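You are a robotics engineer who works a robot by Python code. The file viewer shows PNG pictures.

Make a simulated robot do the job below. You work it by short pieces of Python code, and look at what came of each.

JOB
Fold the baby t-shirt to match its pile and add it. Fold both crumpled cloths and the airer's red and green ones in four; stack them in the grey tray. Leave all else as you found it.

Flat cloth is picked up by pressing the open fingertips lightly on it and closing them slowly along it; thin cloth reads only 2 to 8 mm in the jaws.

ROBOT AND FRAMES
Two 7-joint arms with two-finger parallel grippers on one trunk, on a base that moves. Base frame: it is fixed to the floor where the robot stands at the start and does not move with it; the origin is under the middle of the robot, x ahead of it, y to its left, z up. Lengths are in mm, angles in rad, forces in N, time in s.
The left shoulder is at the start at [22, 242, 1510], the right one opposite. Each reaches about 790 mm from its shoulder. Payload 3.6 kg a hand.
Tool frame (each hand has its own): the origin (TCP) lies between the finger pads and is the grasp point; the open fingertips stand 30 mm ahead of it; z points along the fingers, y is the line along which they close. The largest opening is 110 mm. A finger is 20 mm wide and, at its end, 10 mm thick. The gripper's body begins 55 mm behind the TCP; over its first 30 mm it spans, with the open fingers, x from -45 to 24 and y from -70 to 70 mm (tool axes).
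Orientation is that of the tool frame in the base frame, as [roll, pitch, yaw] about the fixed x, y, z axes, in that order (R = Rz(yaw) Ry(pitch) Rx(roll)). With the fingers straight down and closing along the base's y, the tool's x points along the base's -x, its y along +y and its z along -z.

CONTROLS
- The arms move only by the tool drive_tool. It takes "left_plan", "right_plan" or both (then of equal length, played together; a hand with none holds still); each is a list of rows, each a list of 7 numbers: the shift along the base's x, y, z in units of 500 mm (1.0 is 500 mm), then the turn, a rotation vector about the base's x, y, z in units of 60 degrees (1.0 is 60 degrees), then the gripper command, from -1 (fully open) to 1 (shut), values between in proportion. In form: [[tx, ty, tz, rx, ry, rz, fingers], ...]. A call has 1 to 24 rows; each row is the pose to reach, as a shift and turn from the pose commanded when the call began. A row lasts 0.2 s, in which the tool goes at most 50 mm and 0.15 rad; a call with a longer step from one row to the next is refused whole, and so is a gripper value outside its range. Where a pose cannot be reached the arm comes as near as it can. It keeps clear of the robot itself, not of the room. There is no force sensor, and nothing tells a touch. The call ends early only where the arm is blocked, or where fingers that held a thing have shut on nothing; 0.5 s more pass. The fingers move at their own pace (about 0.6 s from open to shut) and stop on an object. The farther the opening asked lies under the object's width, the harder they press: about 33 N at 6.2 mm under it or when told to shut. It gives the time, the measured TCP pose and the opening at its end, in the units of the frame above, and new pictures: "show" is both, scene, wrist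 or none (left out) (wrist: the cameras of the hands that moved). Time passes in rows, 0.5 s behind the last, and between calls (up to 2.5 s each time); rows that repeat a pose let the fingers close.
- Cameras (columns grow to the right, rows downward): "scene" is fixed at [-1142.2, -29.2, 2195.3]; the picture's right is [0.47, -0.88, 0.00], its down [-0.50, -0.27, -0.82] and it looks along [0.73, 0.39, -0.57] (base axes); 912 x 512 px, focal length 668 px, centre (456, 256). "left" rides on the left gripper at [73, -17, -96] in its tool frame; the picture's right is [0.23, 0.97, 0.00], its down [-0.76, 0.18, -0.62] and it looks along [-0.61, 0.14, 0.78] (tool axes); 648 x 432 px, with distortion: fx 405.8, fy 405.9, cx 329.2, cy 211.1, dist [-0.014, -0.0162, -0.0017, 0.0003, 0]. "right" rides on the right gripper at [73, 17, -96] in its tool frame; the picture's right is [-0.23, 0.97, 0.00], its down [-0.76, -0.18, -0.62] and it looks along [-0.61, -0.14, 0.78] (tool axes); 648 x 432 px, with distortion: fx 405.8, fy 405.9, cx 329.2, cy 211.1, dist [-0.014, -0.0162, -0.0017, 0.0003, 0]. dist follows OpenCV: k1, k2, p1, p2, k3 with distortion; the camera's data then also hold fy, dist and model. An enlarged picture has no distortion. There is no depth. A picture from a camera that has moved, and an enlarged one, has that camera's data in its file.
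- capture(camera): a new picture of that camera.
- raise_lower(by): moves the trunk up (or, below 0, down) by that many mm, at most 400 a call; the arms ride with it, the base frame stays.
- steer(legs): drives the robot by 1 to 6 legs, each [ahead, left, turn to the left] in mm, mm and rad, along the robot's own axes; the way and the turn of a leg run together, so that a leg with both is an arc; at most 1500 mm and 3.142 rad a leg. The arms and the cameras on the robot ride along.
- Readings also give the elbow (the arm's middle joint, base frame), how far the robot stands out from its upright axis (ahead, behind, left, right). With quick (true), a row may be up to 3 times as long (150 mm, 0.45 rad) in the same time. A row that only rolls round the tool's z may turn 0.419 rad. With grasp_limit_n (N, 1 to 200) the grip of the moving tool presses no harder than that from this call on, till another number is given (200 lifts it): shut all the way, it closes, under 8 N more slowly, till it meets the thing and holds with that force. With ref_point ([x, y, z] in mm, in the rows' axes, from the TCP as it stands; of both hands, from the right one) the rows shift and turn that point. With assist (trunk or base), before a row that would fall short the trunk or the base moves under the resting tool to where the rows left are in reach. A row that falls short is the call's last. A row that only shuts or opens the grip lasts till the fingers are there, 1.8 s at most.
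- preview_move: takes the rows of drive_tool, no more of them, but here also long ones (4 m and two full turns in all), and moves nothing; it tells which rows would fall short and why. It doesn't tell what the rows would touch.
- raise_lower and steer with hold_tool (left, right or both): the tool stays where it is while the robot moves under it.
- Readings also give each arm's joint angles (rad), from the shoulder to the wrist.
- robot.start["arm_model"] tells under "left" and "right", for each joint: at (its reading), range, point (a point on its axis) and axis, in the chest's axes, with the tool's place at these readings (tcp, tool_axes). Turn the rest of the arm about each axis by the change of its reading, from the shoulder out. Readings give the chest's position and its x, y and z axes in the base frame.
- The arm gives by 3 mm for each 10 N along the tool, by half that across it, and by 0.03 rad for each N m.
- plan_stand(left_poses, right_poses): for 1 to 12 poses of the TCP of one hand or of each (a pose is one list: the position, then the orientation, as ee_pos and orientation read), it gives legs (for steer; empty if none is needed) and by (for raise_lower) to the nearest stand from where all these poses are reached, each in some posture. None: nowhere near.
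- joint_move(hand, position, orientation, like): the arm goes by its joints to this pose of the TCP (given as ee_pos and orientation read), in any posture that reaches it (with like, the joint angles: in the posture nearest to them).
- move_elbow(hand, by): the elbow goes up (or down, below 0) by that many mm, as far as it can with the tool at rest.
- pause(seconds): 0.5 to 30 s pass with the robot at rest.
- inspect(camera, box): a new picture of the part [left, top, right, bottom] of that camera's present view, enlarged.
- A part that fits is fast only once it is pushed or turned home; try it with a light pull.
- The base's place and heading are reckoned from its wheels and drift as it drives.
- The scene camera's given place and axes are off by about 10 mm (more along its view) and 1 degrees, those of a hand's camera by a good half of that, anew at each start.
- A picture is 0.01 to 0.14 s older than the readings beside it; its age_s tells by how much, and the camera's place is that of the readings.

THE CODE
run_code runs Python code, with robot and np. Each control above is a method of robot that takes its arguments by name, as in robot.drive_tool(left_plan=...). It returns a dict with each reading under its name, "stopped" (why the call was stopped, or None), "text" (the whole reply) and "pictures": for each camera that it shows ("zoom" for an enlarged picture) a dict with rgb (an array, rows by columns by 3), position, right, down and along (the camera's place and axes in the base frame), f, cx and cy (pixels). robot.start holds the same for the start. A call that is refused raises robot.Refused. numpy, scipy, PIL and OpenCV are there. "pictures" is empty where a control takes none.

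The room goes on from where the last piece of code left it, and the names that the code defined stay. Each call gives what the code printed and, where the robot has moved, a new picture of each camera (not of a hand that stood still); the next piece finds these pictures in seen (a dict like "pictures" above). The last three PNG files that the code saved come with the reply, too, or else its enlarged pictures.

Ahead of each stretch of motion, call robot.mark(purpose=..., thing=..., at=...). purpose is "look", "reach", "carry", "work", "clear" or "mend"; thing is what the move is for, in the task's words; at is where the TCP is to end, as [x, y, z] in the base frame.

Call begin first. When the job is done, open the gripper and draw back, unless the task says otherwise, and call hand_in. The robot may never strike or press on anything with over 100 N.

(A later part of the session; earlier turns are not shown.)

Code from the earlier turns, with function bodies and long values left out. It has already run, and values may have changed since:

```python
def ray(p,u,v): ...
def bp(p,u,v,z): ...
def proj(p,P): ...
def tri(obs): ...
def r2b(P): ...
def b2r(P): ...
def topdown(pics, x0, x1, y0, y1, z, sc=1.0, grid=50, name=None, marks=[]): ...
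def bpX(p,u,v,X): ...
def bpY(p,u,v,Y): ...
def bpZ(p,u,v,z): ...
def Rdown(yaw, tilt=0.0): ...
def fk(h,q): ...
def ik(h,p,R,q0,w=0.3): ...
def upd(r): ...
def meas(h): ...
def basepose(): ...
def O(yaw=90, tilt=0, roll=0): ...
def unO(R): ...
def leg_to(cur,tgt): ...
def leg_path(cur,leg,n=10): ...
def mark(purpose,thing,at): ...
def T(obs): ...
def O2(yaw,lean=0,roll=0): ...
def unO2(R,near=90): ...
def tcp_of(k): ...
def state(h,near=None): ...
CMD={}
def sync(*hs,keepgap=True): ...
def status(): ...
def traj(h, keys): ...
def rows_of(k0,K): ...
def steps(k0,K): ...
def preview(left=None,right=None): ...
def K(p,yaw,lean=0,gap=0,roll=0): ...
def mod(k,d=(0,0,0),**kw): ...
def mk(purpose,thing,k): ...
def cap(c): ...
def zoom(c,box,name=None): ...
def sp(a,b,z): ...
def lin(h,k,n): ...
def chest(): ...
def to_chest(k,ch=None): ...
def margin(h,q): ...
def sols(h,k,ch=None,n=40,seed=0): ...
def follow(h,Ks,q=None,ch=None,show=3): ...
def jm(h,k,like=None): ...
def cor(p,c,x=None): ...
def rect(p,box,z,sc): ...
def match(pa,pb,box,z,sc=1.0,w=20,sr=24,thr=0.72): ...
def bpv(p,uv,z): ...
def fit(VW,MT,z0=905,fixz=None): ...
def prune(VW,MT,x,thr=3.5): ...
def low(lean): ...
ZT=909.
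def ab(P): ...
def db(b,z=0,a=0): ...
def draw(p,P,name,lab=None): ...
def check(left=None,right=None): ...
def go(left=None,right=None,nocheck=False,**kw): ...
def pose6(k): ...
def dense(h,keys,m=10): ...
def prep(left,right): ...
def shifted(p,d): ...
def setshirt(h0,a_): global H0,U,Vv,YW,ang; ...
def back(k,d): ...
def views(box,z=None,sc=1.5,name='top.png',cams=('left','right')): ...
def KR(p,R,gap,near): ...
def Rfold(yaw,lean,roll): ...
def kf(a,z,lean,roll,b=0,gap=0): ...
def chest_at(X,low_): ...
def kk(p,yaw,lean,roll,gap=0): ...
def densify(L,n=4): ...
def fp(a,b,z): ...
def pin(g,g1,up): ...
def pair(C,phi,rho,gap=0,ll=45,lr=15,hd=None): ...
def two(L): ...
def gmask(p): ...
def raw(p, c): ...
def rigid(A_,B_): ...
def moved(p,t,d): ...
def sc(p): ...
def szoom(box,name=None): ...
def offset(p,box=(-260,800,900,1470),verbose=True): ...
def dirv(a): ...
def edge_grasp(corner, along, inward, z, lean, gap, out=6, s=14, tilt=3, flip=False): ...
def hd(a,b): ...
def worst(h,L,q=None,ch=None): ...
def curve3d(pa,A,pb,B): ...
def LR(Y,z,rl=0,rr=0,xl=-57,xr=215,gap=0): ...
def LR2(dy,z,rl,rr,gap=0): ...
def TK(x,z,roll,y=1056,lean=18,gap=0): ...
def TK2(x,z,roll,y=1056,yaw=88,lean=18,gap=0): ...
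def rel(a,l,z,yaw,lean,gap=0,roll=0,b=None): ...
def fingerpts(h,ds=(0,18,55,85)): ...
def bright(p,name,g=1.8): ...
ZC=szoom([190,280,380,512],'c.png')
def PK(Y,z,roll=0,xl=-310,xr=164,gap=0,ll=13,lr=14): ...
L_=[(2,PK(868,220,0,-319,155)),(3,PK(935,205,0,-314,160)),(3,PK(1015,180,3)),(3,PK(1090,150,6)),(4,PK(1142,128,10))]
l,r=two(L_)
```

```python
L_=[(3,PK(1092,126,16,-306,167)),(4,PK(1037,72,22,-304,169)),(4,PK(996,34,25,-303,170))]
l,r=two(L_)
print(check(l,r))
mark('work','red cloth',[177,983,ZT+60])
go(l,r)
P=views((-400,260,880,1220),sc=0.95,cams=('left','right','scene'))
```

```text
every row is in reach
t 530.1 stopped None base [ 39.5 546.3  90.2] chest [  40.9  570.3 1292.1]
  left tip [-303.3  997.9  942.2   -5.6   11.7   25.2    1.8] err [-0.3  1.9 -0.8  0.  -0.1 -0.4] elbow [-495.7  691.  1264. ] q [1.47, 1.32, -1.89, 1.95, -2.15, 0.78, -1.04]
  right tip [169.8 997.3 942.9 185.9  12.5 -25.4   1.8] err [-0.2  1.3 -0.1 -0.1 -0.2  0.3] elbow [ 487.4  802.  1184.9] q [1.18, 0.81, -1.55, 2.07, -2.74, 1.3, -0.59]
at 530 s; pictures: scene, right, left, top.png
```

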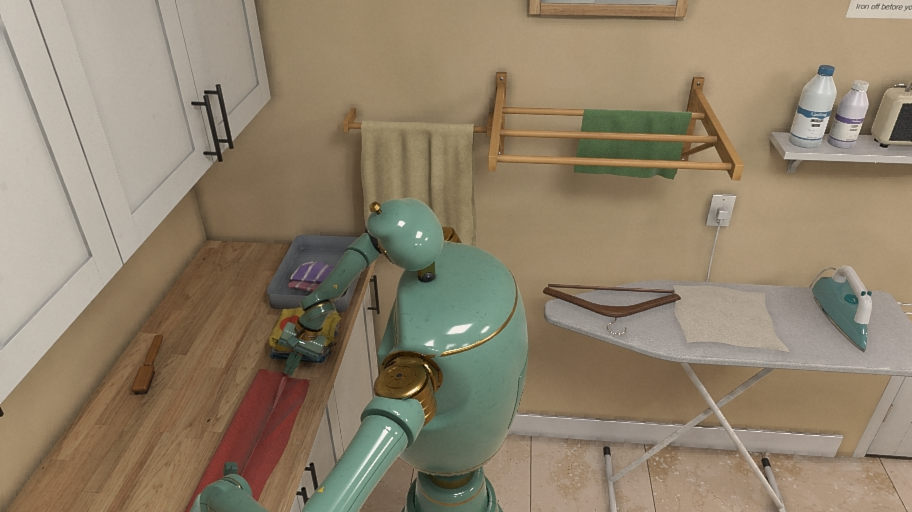

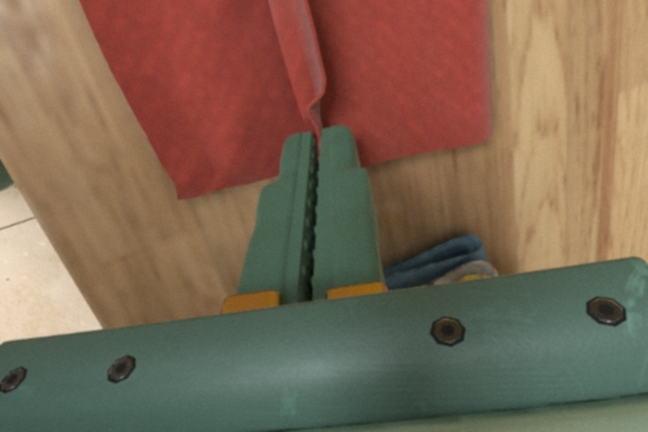

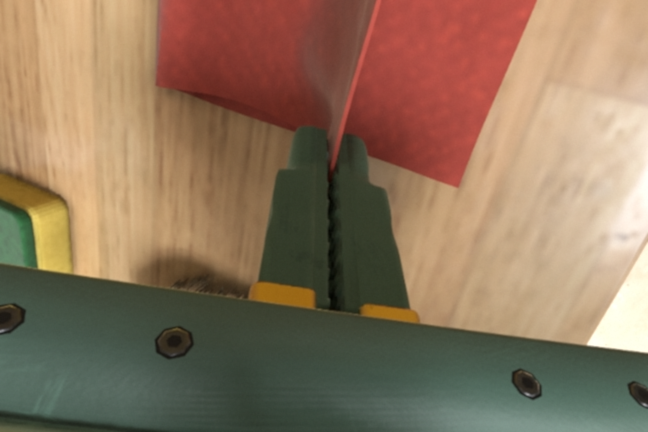

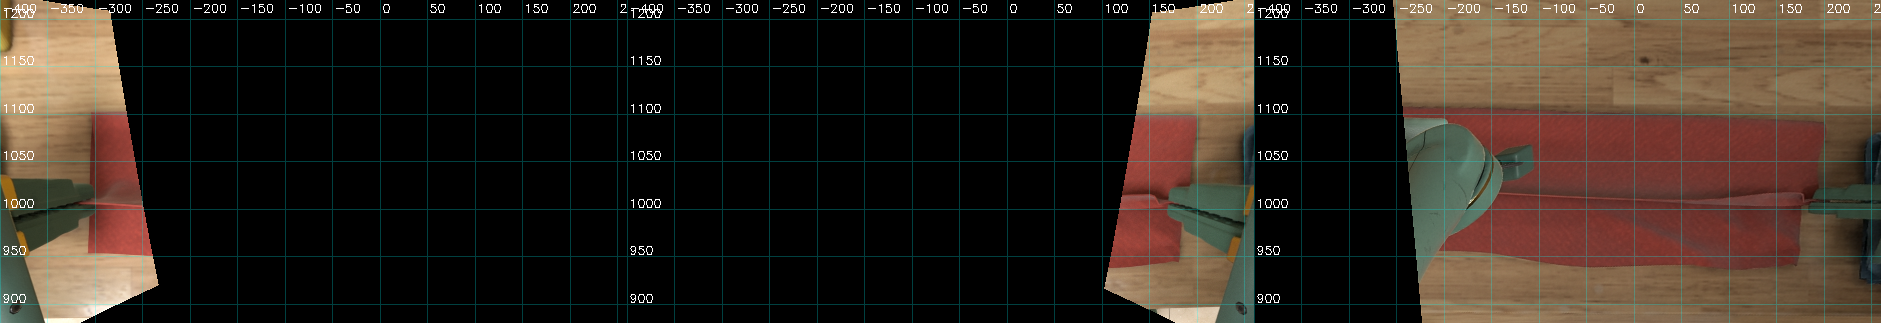

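```python
l=[(4,kk([-301,968,ZT+13],0,11,30,0))]; r=[(4,kk([170,957,ZT+13],180,12,-27,0))]
print(check(l,r))
mark('work','red cloth',[176,944,ZT+39])
go(l,r)
P=views((-400,260,880,1220),sc=0.95,cams=('left','right','scene'))
```

```text
right hand would fall short: row 4 (row 4: joint 5 at its end (1 is at the shoulder); short by 7.0 mm and 0.0 rad; another posture of the arm reaches the last pose; with assist the robot looks for a place from which the rows are in reach)
Traceback (most recent call last):
  File "code206", line 4, in <module>
    go(l,r)
    ~~^^^^^
  File "code33", line 10, in go
    if 'every row is in reach' not in t: raise RuntimeError('not run: '+t)
                                         ^^^^^^^^^^^^^^^^^^^^^^^^^^^^^^^^^
RuntimeError: not run: right hand would fall short: row 4 (row 4: joint 5 at its end (1 is at the shoulder); short by 7.0 mm and 0.0 rad; another posture of the arm reaches the last pose; with assist the robot looks for a place from which the rows are in reach)
at 530 s; pictures: scene
```

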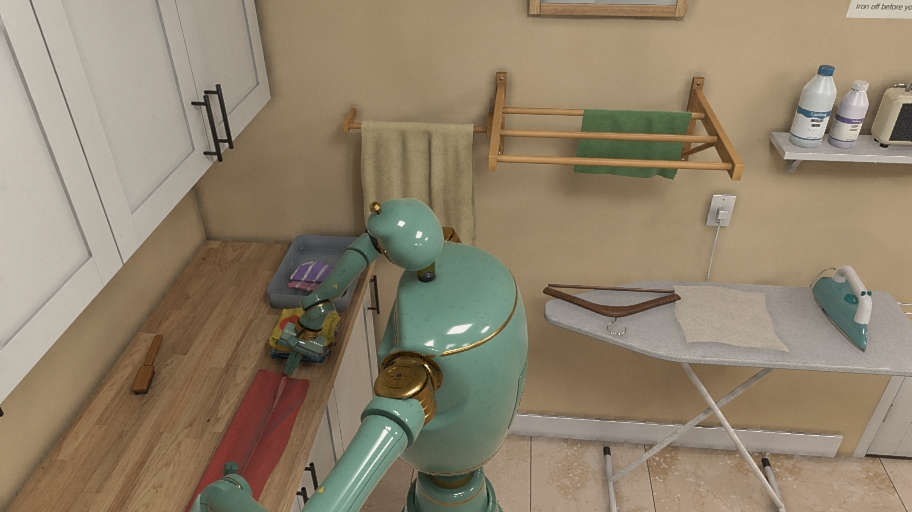

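```python
for le,ro in [(14,-22),(16,-20),(18,-18),(14,-16),(12,-12)]:
    r=[(4,kk([170,956,ZT+13],180,le,ro,0))]
    t=check(l,r); print(le,ro,t[:60])
    if 'every row' in t: break
go(l,r)
P=views((-400,260,880,1220),sc=0.95,cams=('left','right','scene'))
```

```text
14 -22 every row is in reach
t 531.4 stopped None base [ 39.5 546.3  90.2] chest [  41.   570.1 1292.1]
  left tip [-301.3  970.   921.2   -5.5    9.3   30.5    1.8] err [-0.3  2.  -0.8  0.  -0.2  0.1] elbow [-501.1  670.5 1257. ] q [1.34, 1.38, -1.9, 2.07, -2.54, 0.7, -0.71]
  right tip [169.9 956.9 921.3 185.3  12.9 -22.4   1.8] err [-0.1  0.9 -0.7 -0.  -0.1  0.2] elbow [ 493.4  789.7 1174. ] q [1.11, 0.83, -1.58, 2.14, -2.8, 1.32, -0.54]
at 531 s; pictures: scene, right, left, top.png
```

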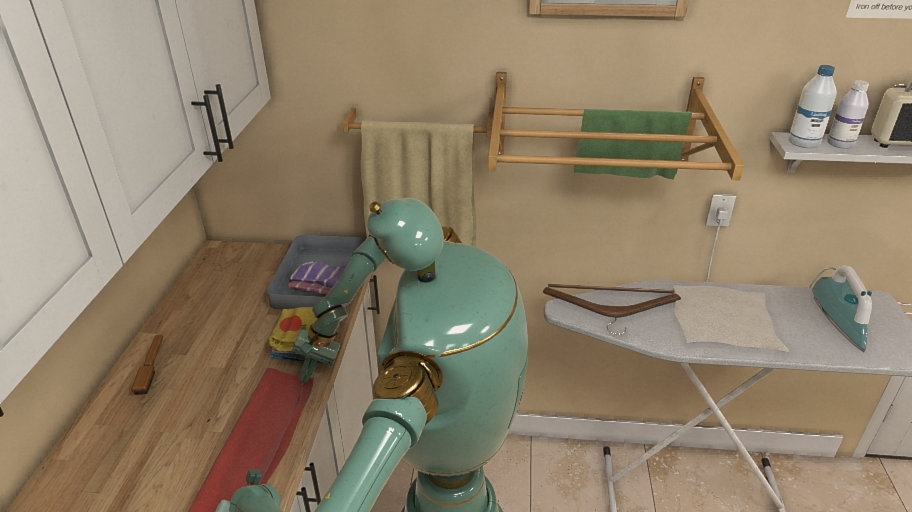

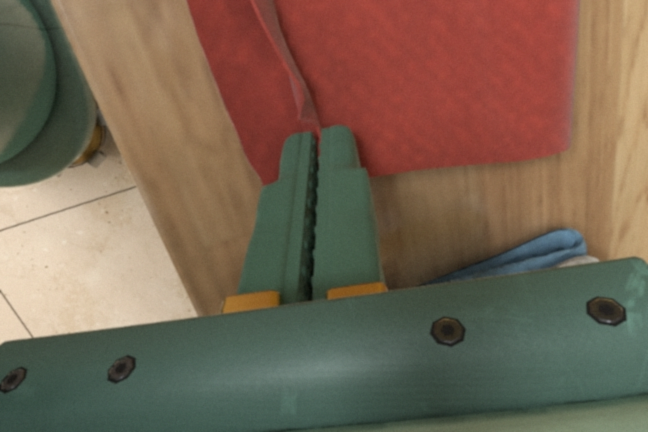

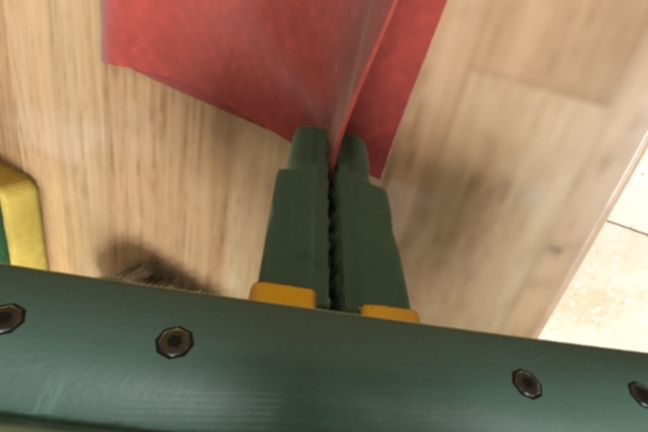

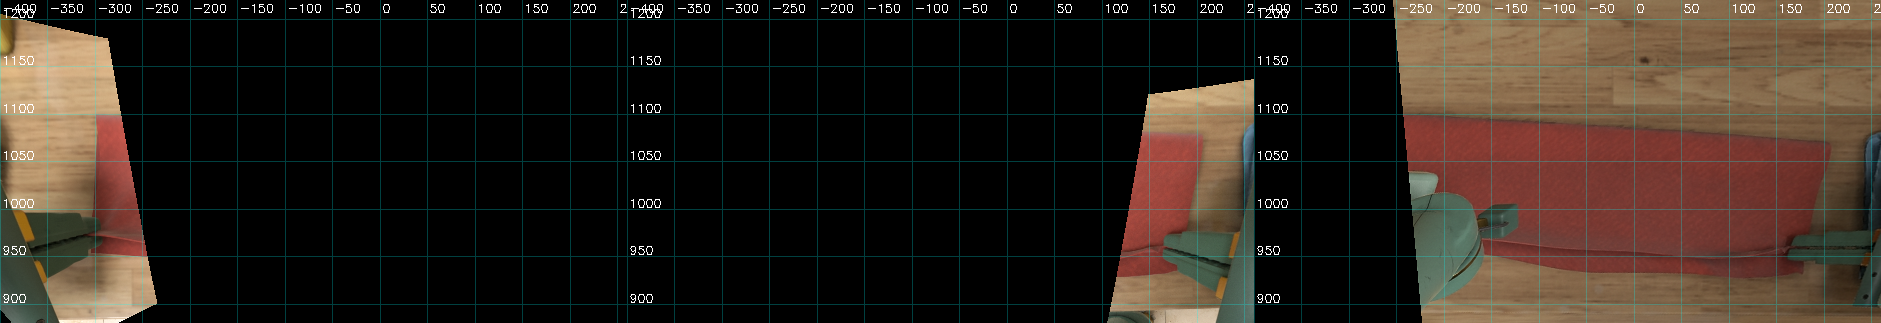

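```python
l0=CMD['left'].copy(); r0=CMD['right'].copy()
l1=mod(l0,(0,-7,0),gap=20); r1=kk([170,949,ZT+14],180,15,-19,20)
l2=kk([-312,940,ZT+60],0,12,20,20); r2=kk([178,938,ZT+60],178,16,-12,22)
l3=K([-330,930,ZT+200],0,25,22,0); r3=K([-50,1010,ZT+110],88,16,34,0)
l=[(3,l1),(3,l2),(12,l3)]; r=[(3,r1),(3,r2),(12,r3)]
print(check(l,r),worst('right',[r0]+[k for n,k in r]+[K([-52,1018,ZT],87,20,34,0)]))
mark('clear','red cloth',[-50,1002,ZT+138])
go(l,r)
P=views((-340,240,900,1140),sc=1.55,cams=('right','scene'),z=ZT+5)
```

```text
every row is in reach (0, np.float64(0.04), np.float64(507.0))
t 535.9 stopped None base [ 39.5 546.3  90.2] chest [  40.7  570.2 1292.2]
  left tip [-330.   932.5 1108.7   -0.    24.9    0.    22.9] err [-0.   2.5 -0.3 -0.  -0.1  0. ] elbow [-507.4  655.7 1295.1] q [1.72, 1.45, -1.6, 1.85, -1.68, 1.74, -1.72]
  right tip [ -50.7 1011.4 1018.5   88.2   15.8   -0.3   34.8] err [-0.7  1.4 -0.5  0.2 -0.2 -0.3] elbow [ 229.8  895.6 1254. ] q [1.52, -0.08, -1.63, 1.4, -2.52, 1.8, 0.97]
at 536 s; pictures: scene, right, left, top.png
```

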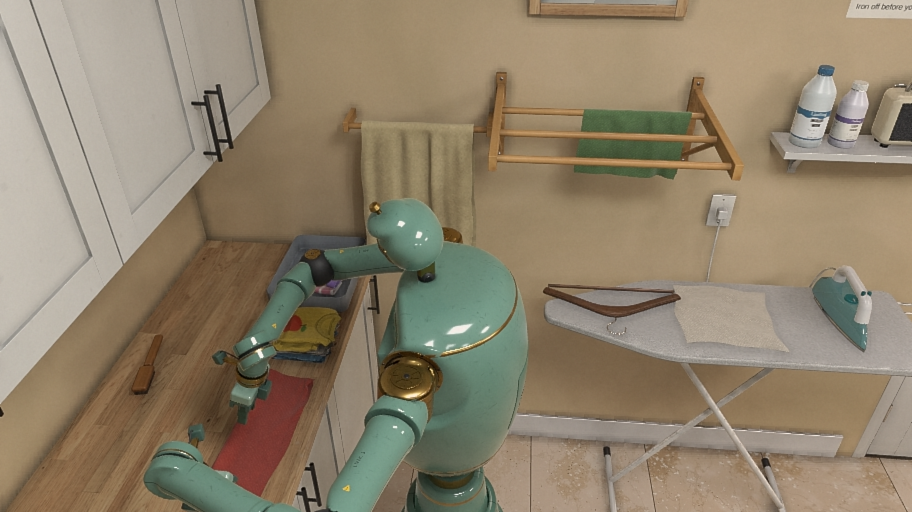

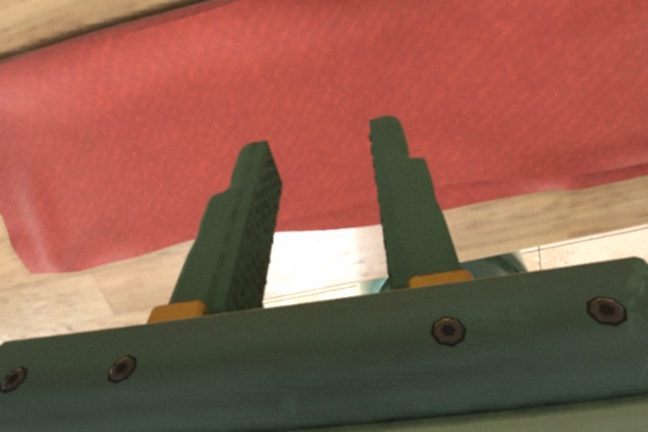

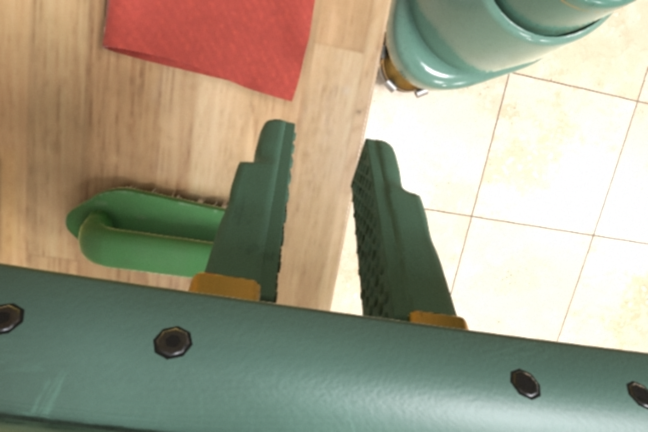

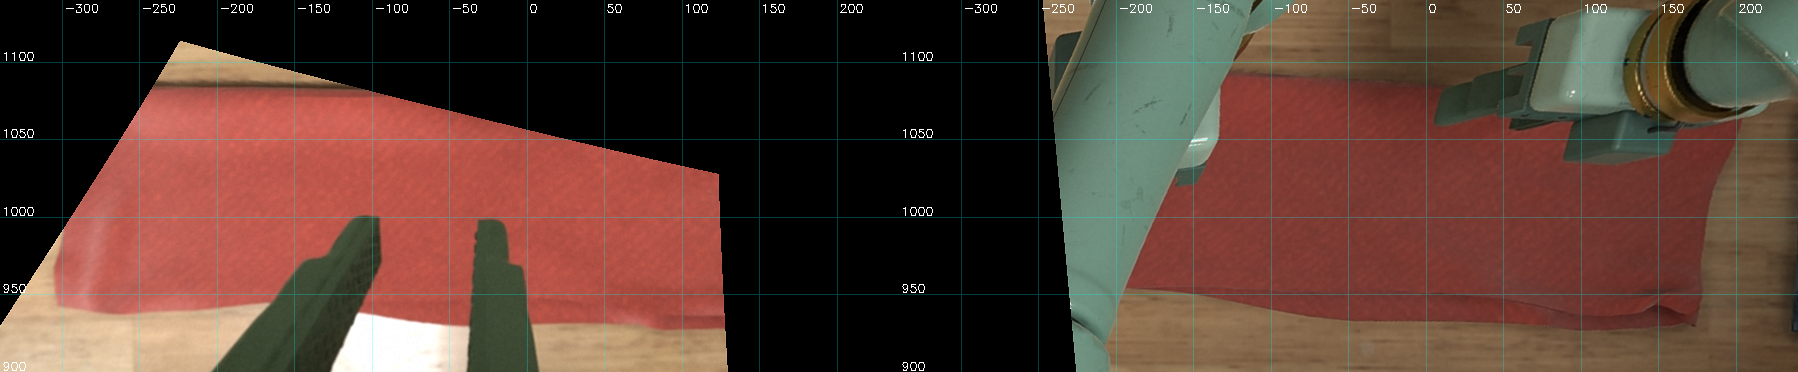

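```python
ZC=szoom([230,360,330,460],'c.png'); bright(ZC,'c.png',1.4)
pl=cor(cap('left'),'left'); pr=cor(cap('right'),'right')
print(bpZ(pl,105,47,ZT+5),bpZ(pl,291,99,ZT+4),bpZ(pr,30,272,ZT+4))
oL=offset(pl,(-600,300,860,1470)); oR=offset(pr,(-600,300,860,1470))
```

```text
[-297.3 1090.9  914. ] [-307.5  948.5  913. ] [-304.1  943.5  913. ]
no matches
no matches
at 536 s; pictures: c.png
```

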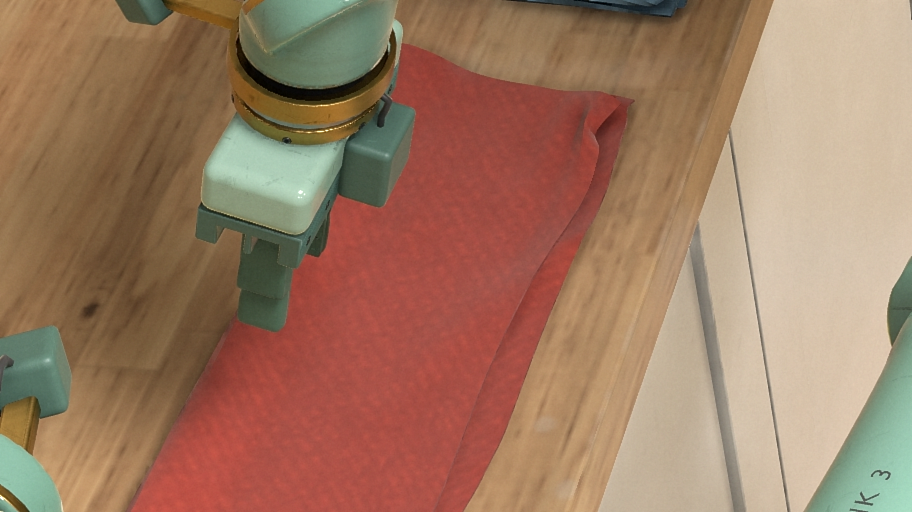

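```python
g=K([-55,1015,ZT-2+low(20)],87.5,20,34,0)
print(check(right=[(4,mod(g,(0,-2,25))),(4,g)]))
mk('reach','red cloth',g)
go(right=[(4,mod(g,(0,-2,25))),(4,g)])
mk('work','red cloth',g)
go(right=[(6,mod(g,(0,0,0.5),gap=0)),(1,mod(g,(0,0,1.5),gap=0))])
ZC=szoom([210,360,330,480],'c.png'); bright(ZC,'c.png',1.4)
```

```text
every row is in reach
t 538.1 stopped None base [ 39.6 546.3  90.2] chest [  40.9  569.1 1292.9]
  left tip [-329.8  931.3 1108.7   -0.    24.9    0.    22.9] err [ 0.2  1.3 -0.3 -0.  -0.1  0. ] elbow [-507.   654.4 1296.1] q [1.72, 1.45, -1.61, 1.85, -1.68, 1.74, -1.72]
  right tip [ -55.6 1016.2  913.4   87.6   20.     0.2   32. ] err [-0.6  1.2  3.   0.1 -0.   0.2] elbow [ 212.2  882.5 1205. ] q [1.38, -0.14, -1.83, 1.26, -2.57, 1.52, 1.16]
t 545.5 stopped None base [ 39.5 546.3  90.2] chest [  40.7  569.4 1292.8]
  left tip [-330.   931.5 1108.8   -0.    24.9    0.    22.9] err [ 0.   1.5 -0.2 -0.  -0.1  0. ] elbow [-507.   654.4 1296.1] q [1.72, 1.45, -1.61, 1.85, -1.68, 1.74, -1.72]
  right tip [ -55.5 1016.3  913.5   87.6   19.9    0.1    7.3] err [-0.5  1.3  1.6  0.1 -0.1  0.1] elbow [ 212.2  882.4 1205.9] q [1.38, -0.14, -1.83, 1.26, -2.57, 1.52, 1.16]
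at 546 s; pictures: scene, right, c.png
```

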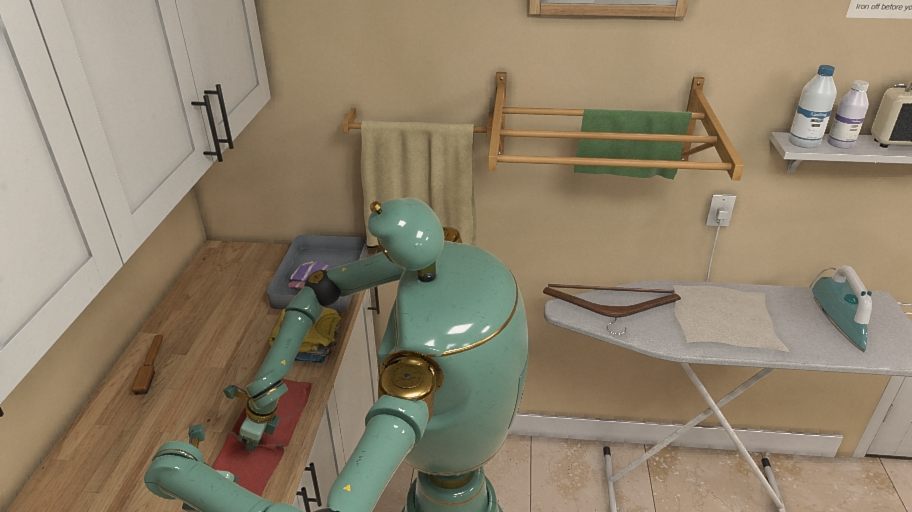

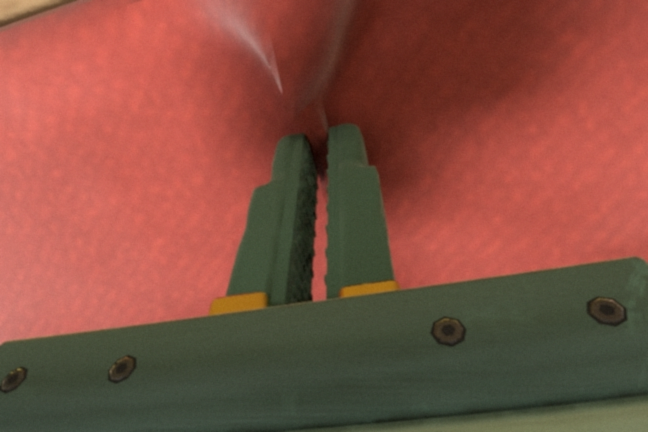

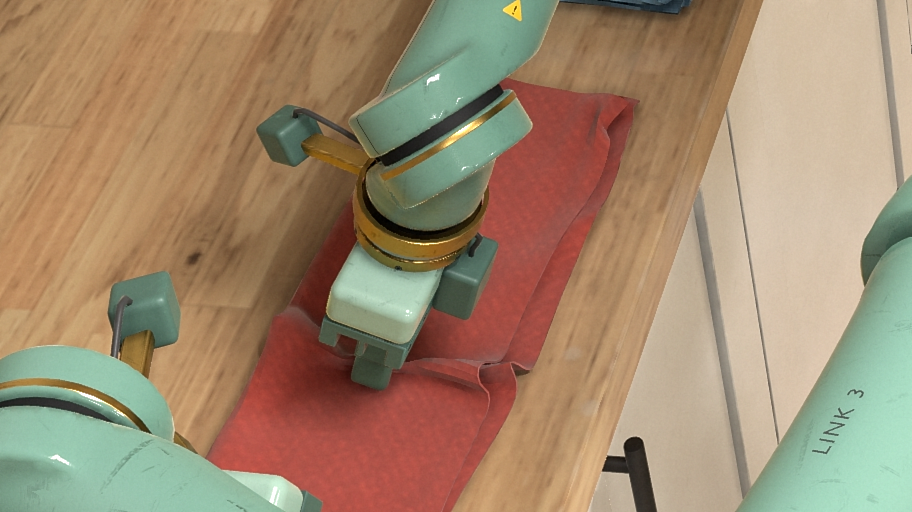

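```python
k1=K([-55,1015,ZT+40],88,20,0,0); k2=K([-50,1015,ZT+140],89,20,0,0)
mk('carry','red cloth',k2)
go(right=[(4,k1),(4,k2)])
ZC=szoom([190,330,330,480],'c.png'); bright(ZC,'c.png',1.4)
```

```text
t 547.7 stopped None base [ 39.5 546.3  90.2] chest [  40.6  570.3 1292.8]
  left tip [-330.4  932.4 1108.5    0.1   24.9    0.    22.9] err [-0.4  2.4 -0.5  0.1 -0.1  0. ] elbow [-507.   654.4 1296.1] q [1.72, 1.45, -1.61, 1.85, -1.68, 1.74, -1.72]
  right tip [ -50.5 1016.7 1049.2   88.7   19.8    0.1    6.5] err [-0.5  1.7  0.2 -0.3 -0.2  0.1] elbow [ 232.3  898.8 1294. ] q [1.66, -0.07, -1.71, 1.46, -2.41, 1.72, 1.06]
at 548 s; pictures: scene, right, c.png
```

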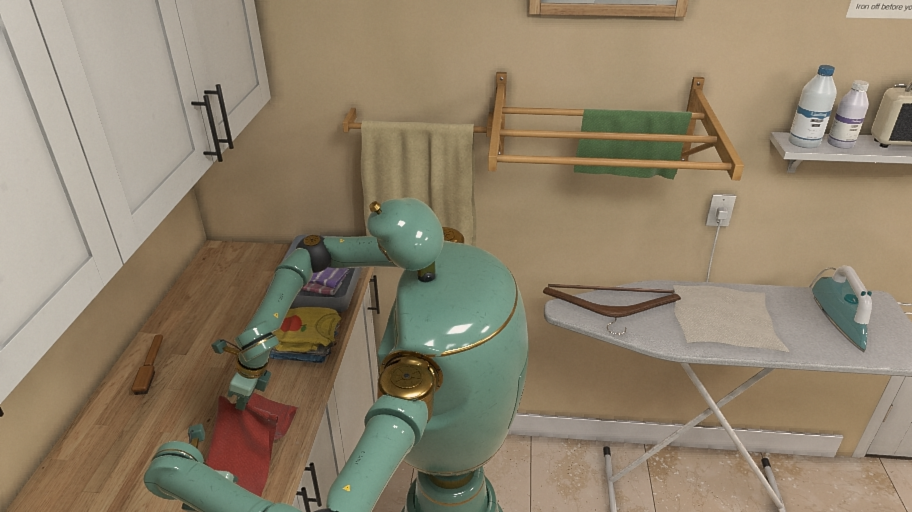

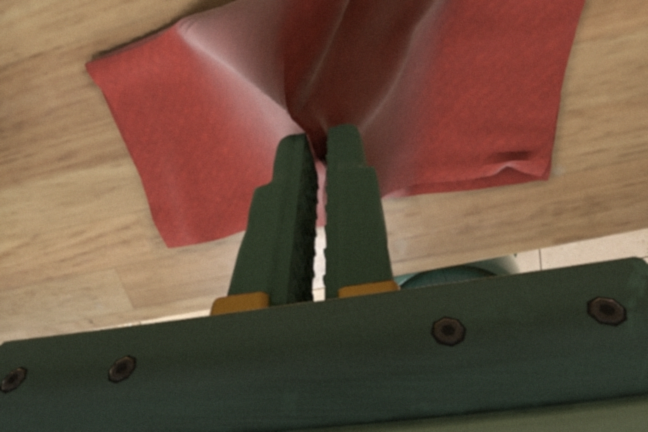

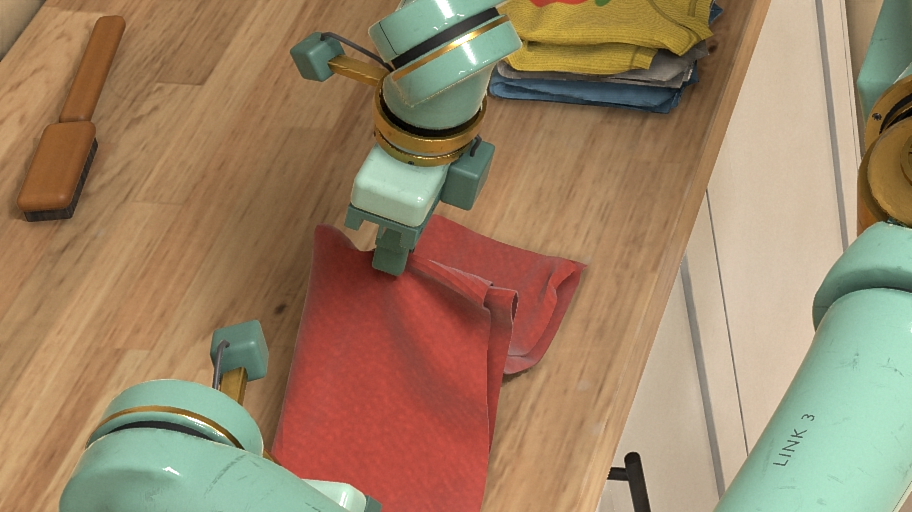

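```python
car=[(5,TK2(-30,275,0,1020,89,20)),(4,TK2(110,332,0,1030,89,22)),(10,TK2(480,338,-10,1045,88,24)),(6,TK2(720,330,-26,1055,87,24)),(4,TK2(768,285,-28,1056,87,23))]
print(check(right=car),worst('right',[CMD['right']]+[k for n,k in car]))
mk('carry','red cloth',TK2(520,52,-15))
go(right=car)
c=szoom([255,165,405,325],'c.png')
```

```text
every row is in reach (0, np.float64(0.33), np.float64(575.0))
t 555.1 stopped None base [ 39.5 546.3  90.2] chest [  40.9  570.3 1292.2]
  left tip [-330.2  932.2 1108.6    0.1   24.9    0.    22.9] err [-0.2  2.2 -0.4  0.1 -0.1  0. ] elbow [-506.9  654.3 1294.9] q [1.72, 1.45, -1.6, 1.85, -1.68, 1.74, -1.72]
  right tip [ 767.9 1058.1 1193.3   98.3   20.3  -30.1    6.5] err [-0.1  2.1 -0.7  0.   0.1 -0.1] elbow [ 570.   706.7 1330. ] q [2.02, 1.25, -1.84, 1.02, -2.31, 1.44, -0.67]
at 556 s; pictures: scene, right, c.png
```

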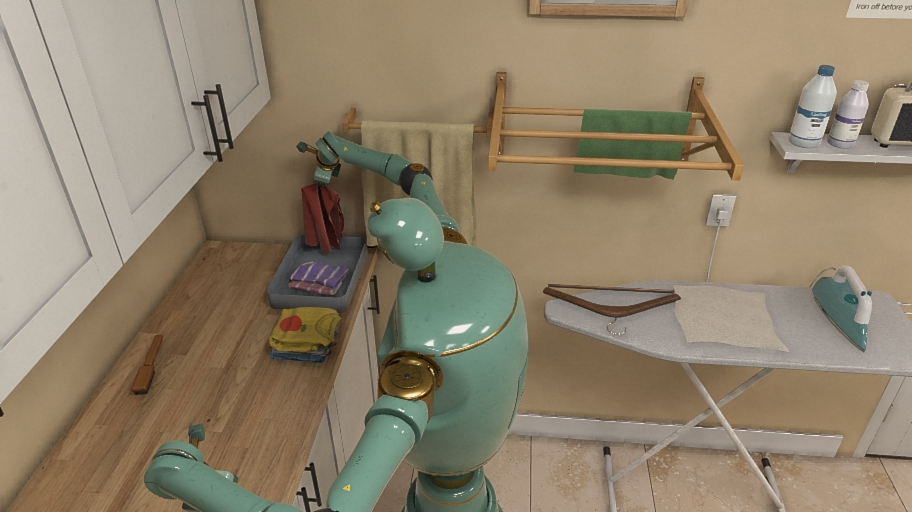

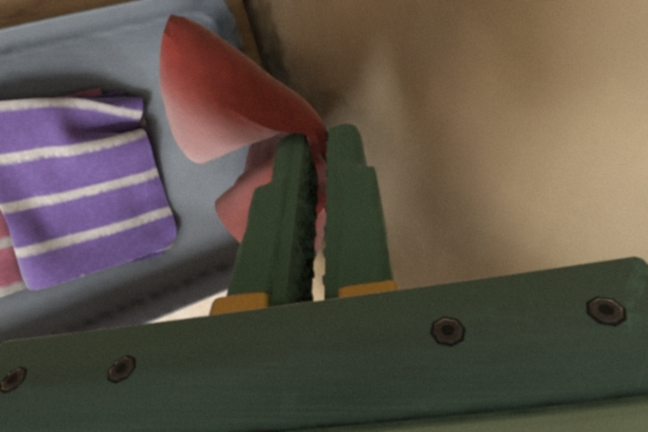

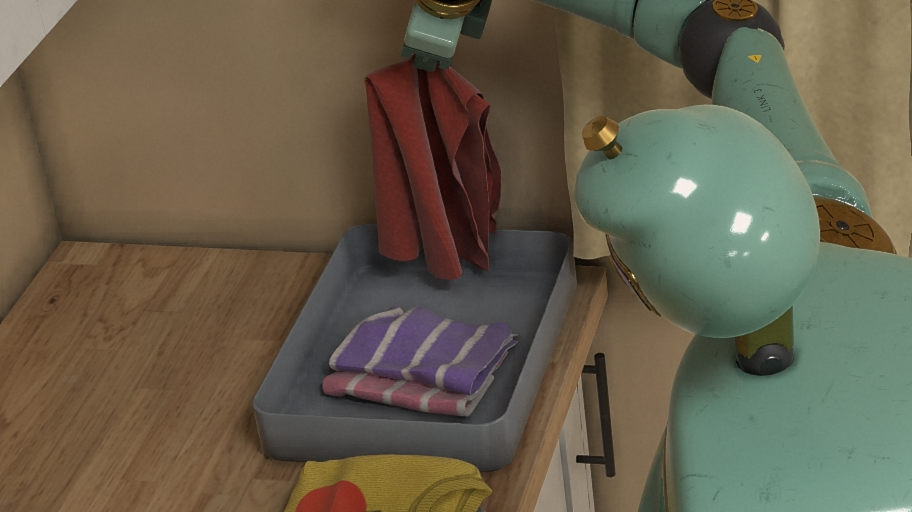

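```python
ZC=szoom([285,175,365,260],'c.png'); bright(ZC,'c.png',1.7)
a=zoom('right',[130,0,400,260]); bright(a,'a.png',1.4)
```

```text
at 556 s; pictures: c.png, a.png
```

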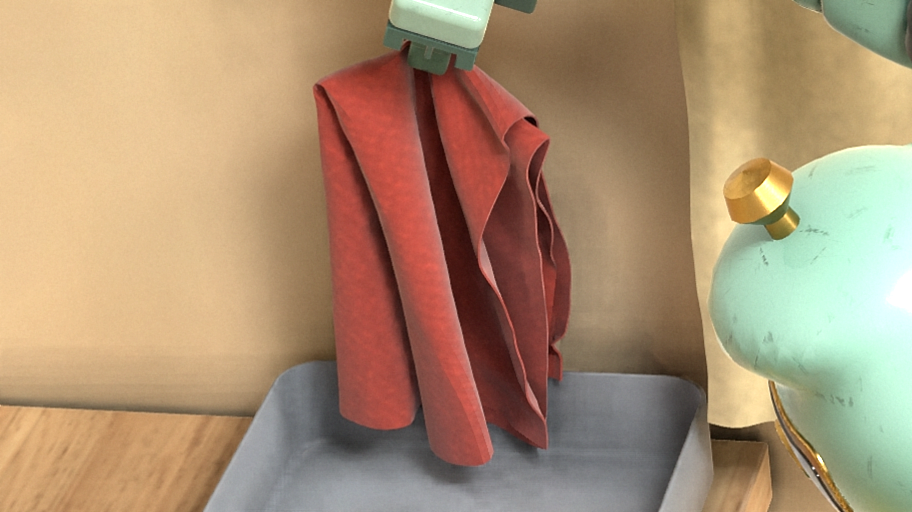

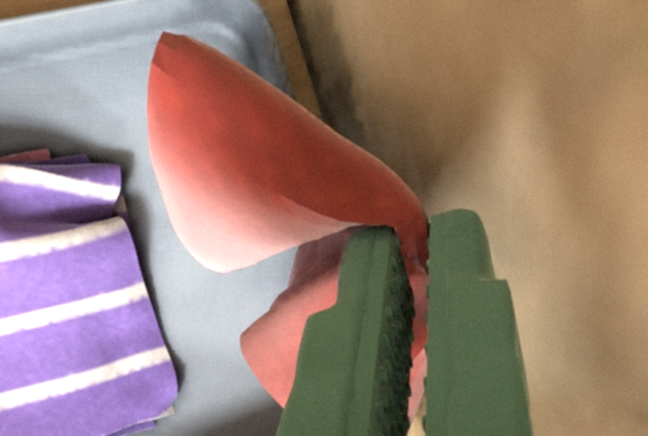

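```python
def RK(x,z,roll,y=1040,yaw=89,lean=20,gap=0): return kk([x,y,ZT+z],yaw,lean,roll,gap)
car=[(3,RK(735,335,-24,1052)),(9,RK(330,338,0,1045)),(9,RK(-90,305,15)),(5,RK(-185,272,22))]
lk=[(26,K([-385,940,ZT+190],70,20,34,0))]
print(check(lk,car),worst('right',[CMD['right']]+[k for n,k in car]))
mk('mend','red cloth',RK(160,25,20))
go(lk,car)
ZC=szoom([160,330,330,512],'c.png'); bright(ZC,'c.png',1.4)
```

```text
every row is in reach (0, np.float64(0.1), np.float64(571.0))
t 563.7 stopped None base [ 39.5 546.3  90.2] chest [  40.5  570.3 1292. ]
  left tip [-385.1  942.2 1097.8   70.    19.9   -0.3   34.8] err [-0.1  2.2 -1.2  0.  -0.1 -0.3] elbow [-513.9  601.8 1292. ] q [1.65, 1.63, -1.53, 2.09, -2.02, 1.51, -0.32]
  right tip [-185.3 1041.4 1180.3   81.2   18.5   23.2    6. ] err [-0.3  1.4 -0.7 -0.   0.  -0.1] elbow [ 162.8  876.3 1331.1] q [1.77, -0.3, -1.45, 1.05, -2.24, 1.52, 1.03]
at 564 s; pictures: scene, right, left, c.png
```

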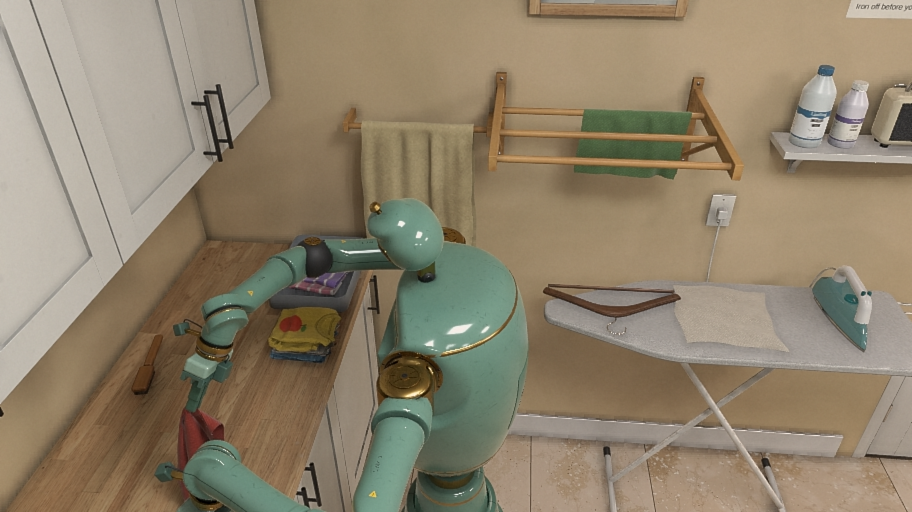

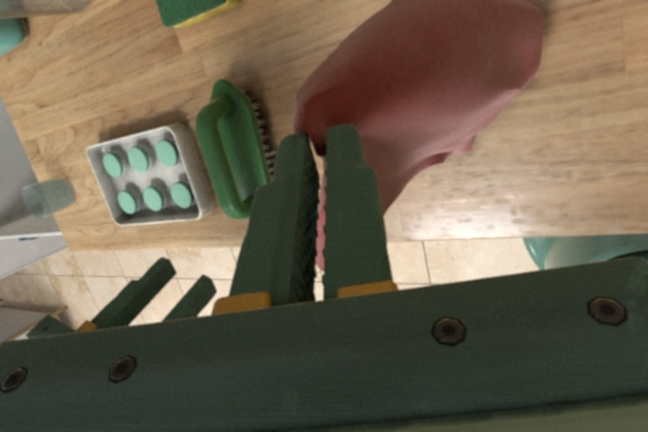

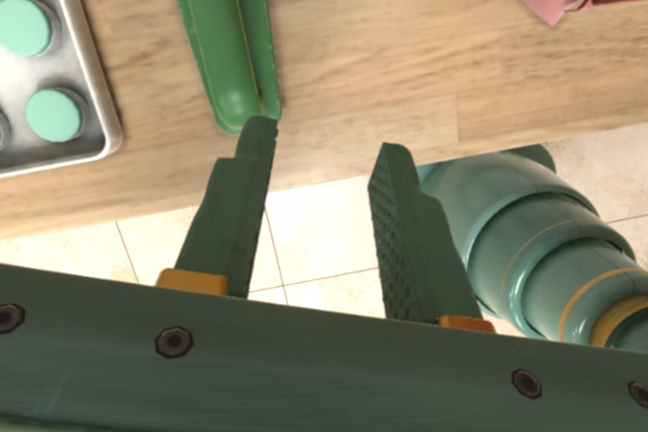

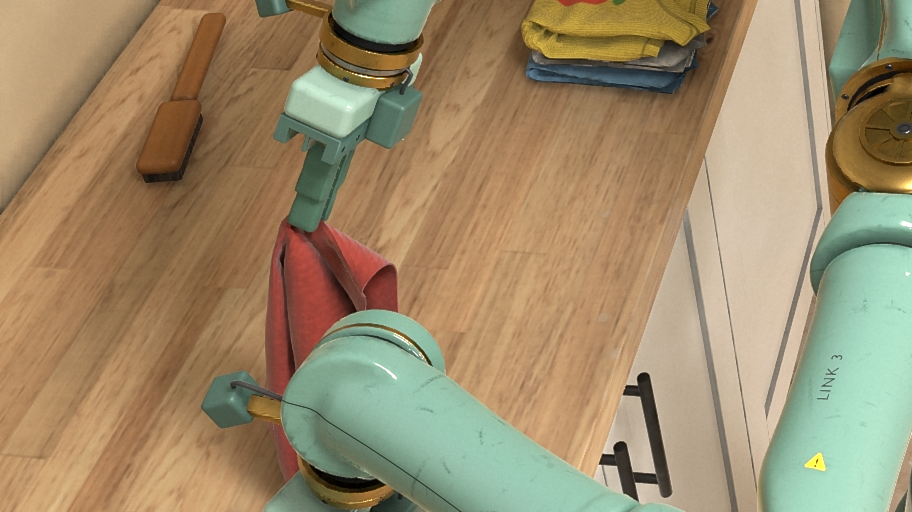

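```python
lay=[(5,RK(-135,268,2)),(3,RK(-95,238,0)),(4,RK(-10,165,2)),(4,RK(70,90,6)),(3,RK(125,45,10)),(4,RK(165,24,12))]
print(check(right=lay),worst('right',[CMD['right']]+[k for n,k in lay]))
go(right=lay)
ZC=szoom([190,350,330,470],'c.png'); bright(ZC,'c.png',1.4)
P=views((-200,240,900,1180),sc=2,cams=('right','scene'),z=ZT+8)
```

```text
every row is in reach (3, np.float64(0.04), np.float64(456.0))
t 569.5 stopped None base [ 39.5 546.3  90.2] chest [  40.7  570.6 1290.7]
  left tip [-384.9  942.2 1097.9   70.    19.9   -0.3   34.8] err [ 0.1  2.2 -1.1  0.  -0.1 -0.3] elbow [-514.1  602.  1291.2] q [1.65, 1.63, -1.53, 2.09, -2.02, 1.51, -0.32]
  right tip [ 164.5 1041.5  932.7   84.7   19.6   12.5    6. ] err [-0.5  1.5 -0.3  0.   0.1 -0.2] elbow [ 454.8  842.2 1218. ] q [1.38, 0.67, -1.74, 1.83, -2.5, 1.2, 1.06]
at 569 s; pictures: scene, right, c.png, top.png
```

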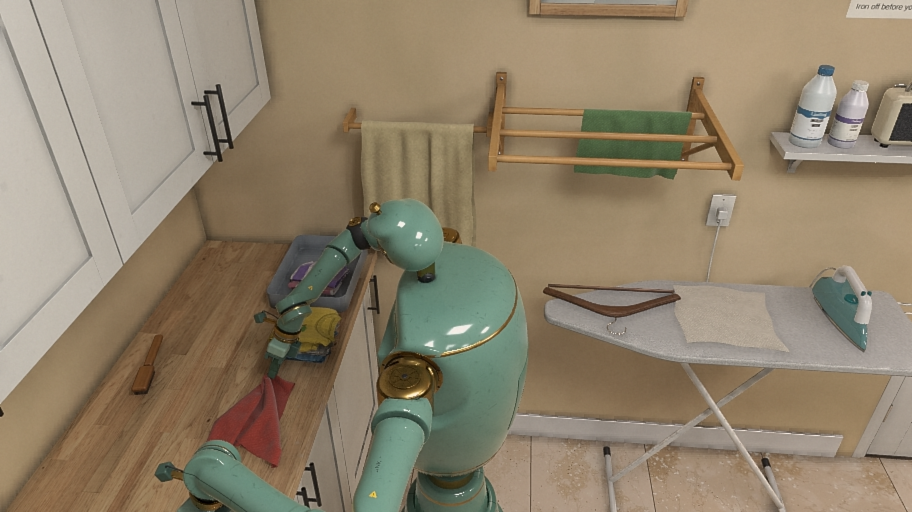

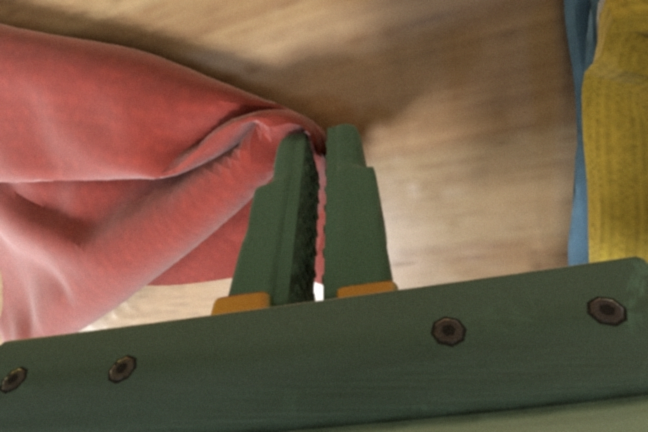

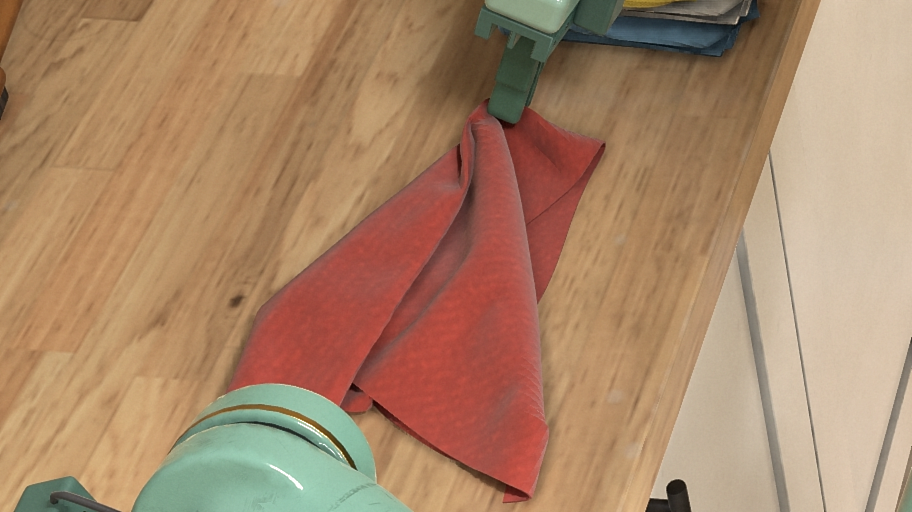

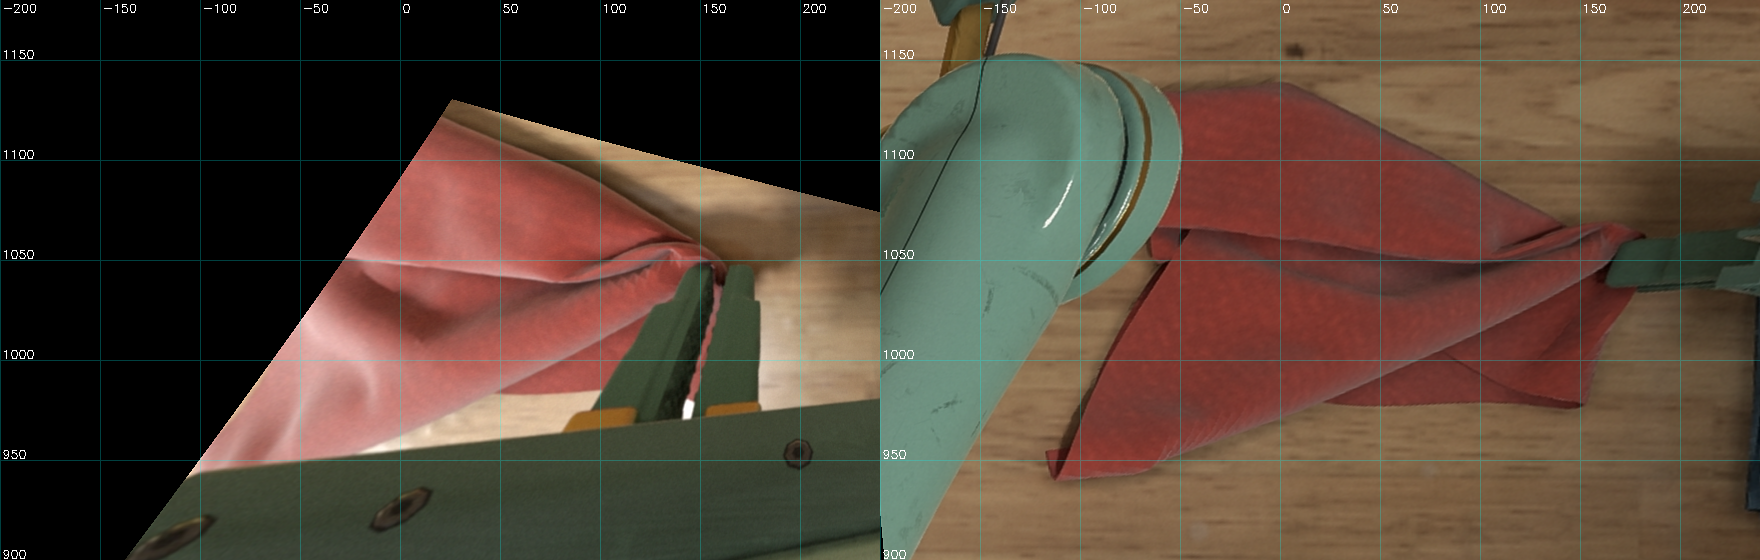

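```python
ZC=szoom([250,440,300,478],'c.png'); bright(ZC,'c.png',1.5)
pl=cor(cap('left'),'left'); bright(pl,'a.png',1.0)
```

```text
(X, low_)
at 569 s; pictures: c.png, a.png
```

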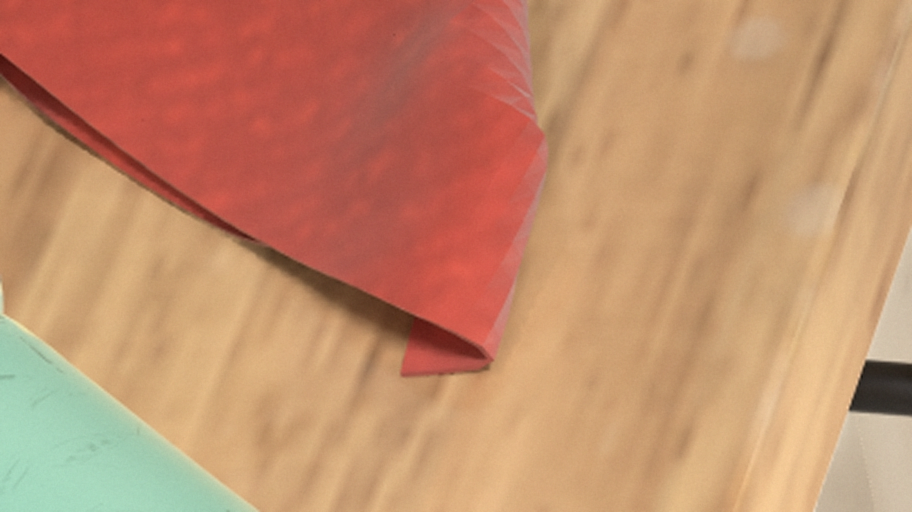

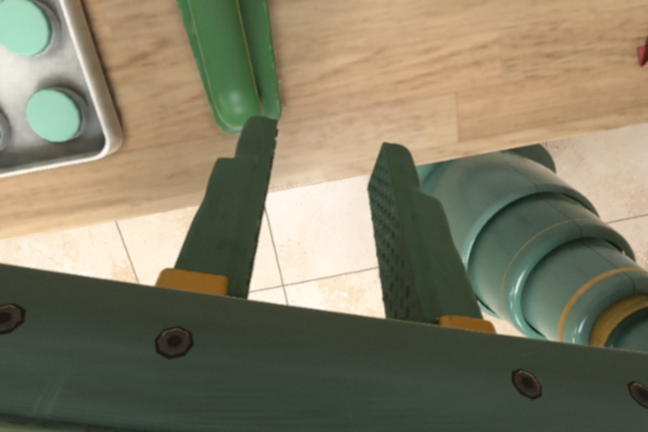

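```python
r0=CMD['right'].copy(); r1=mod(r0,(0,0,2),gap=22); r2=back(r1,50); r3=K([235,985,ZT+215],165,45,34,0)
hov=K([-108,945,ZT+70],63,15,28,0)
r=[(3,r1),(3,r2),(10,r3)]; l=[(16,hov)]
print(check(l,r))
mk('mend','red cloth',hov)
go(l,r)
P=views((-200,0,880,1060),sc=3.5,cams=('left',),z=ZT+4)
a=cor(zoom('left',[200,20,470,200],'a.png'),'left')
```

```text
every row is in reach
t 573.6 stopped None base [ 39.5 546.3  90.2] chest [  41.2  570.1 1292.1]
  left tip [-107.1  946.9  978.5   63.1   15.1   -0.3   28.9] err [ 0.9  1.9 -0.5  0.1  0.1 -0.3] elbow [-408.9  818.  1240. ] q [1.44, 0.82, -1.7, 2.18, -2.5, 1.51, 0.53]
  right tip [ 234.8  986.7 1123.6  165.1   45.1    0.    34.1] err [-0.2  1.7 -0.4  0.1  0.1  0. ] elbow [ 567.4  721.2 1287.9] q [1.62, 1.23, -1.59, 2.01, -1.39, 1.04, -0.99]
at 574 s; pictures: scene, right, left, top.png, a.png
```

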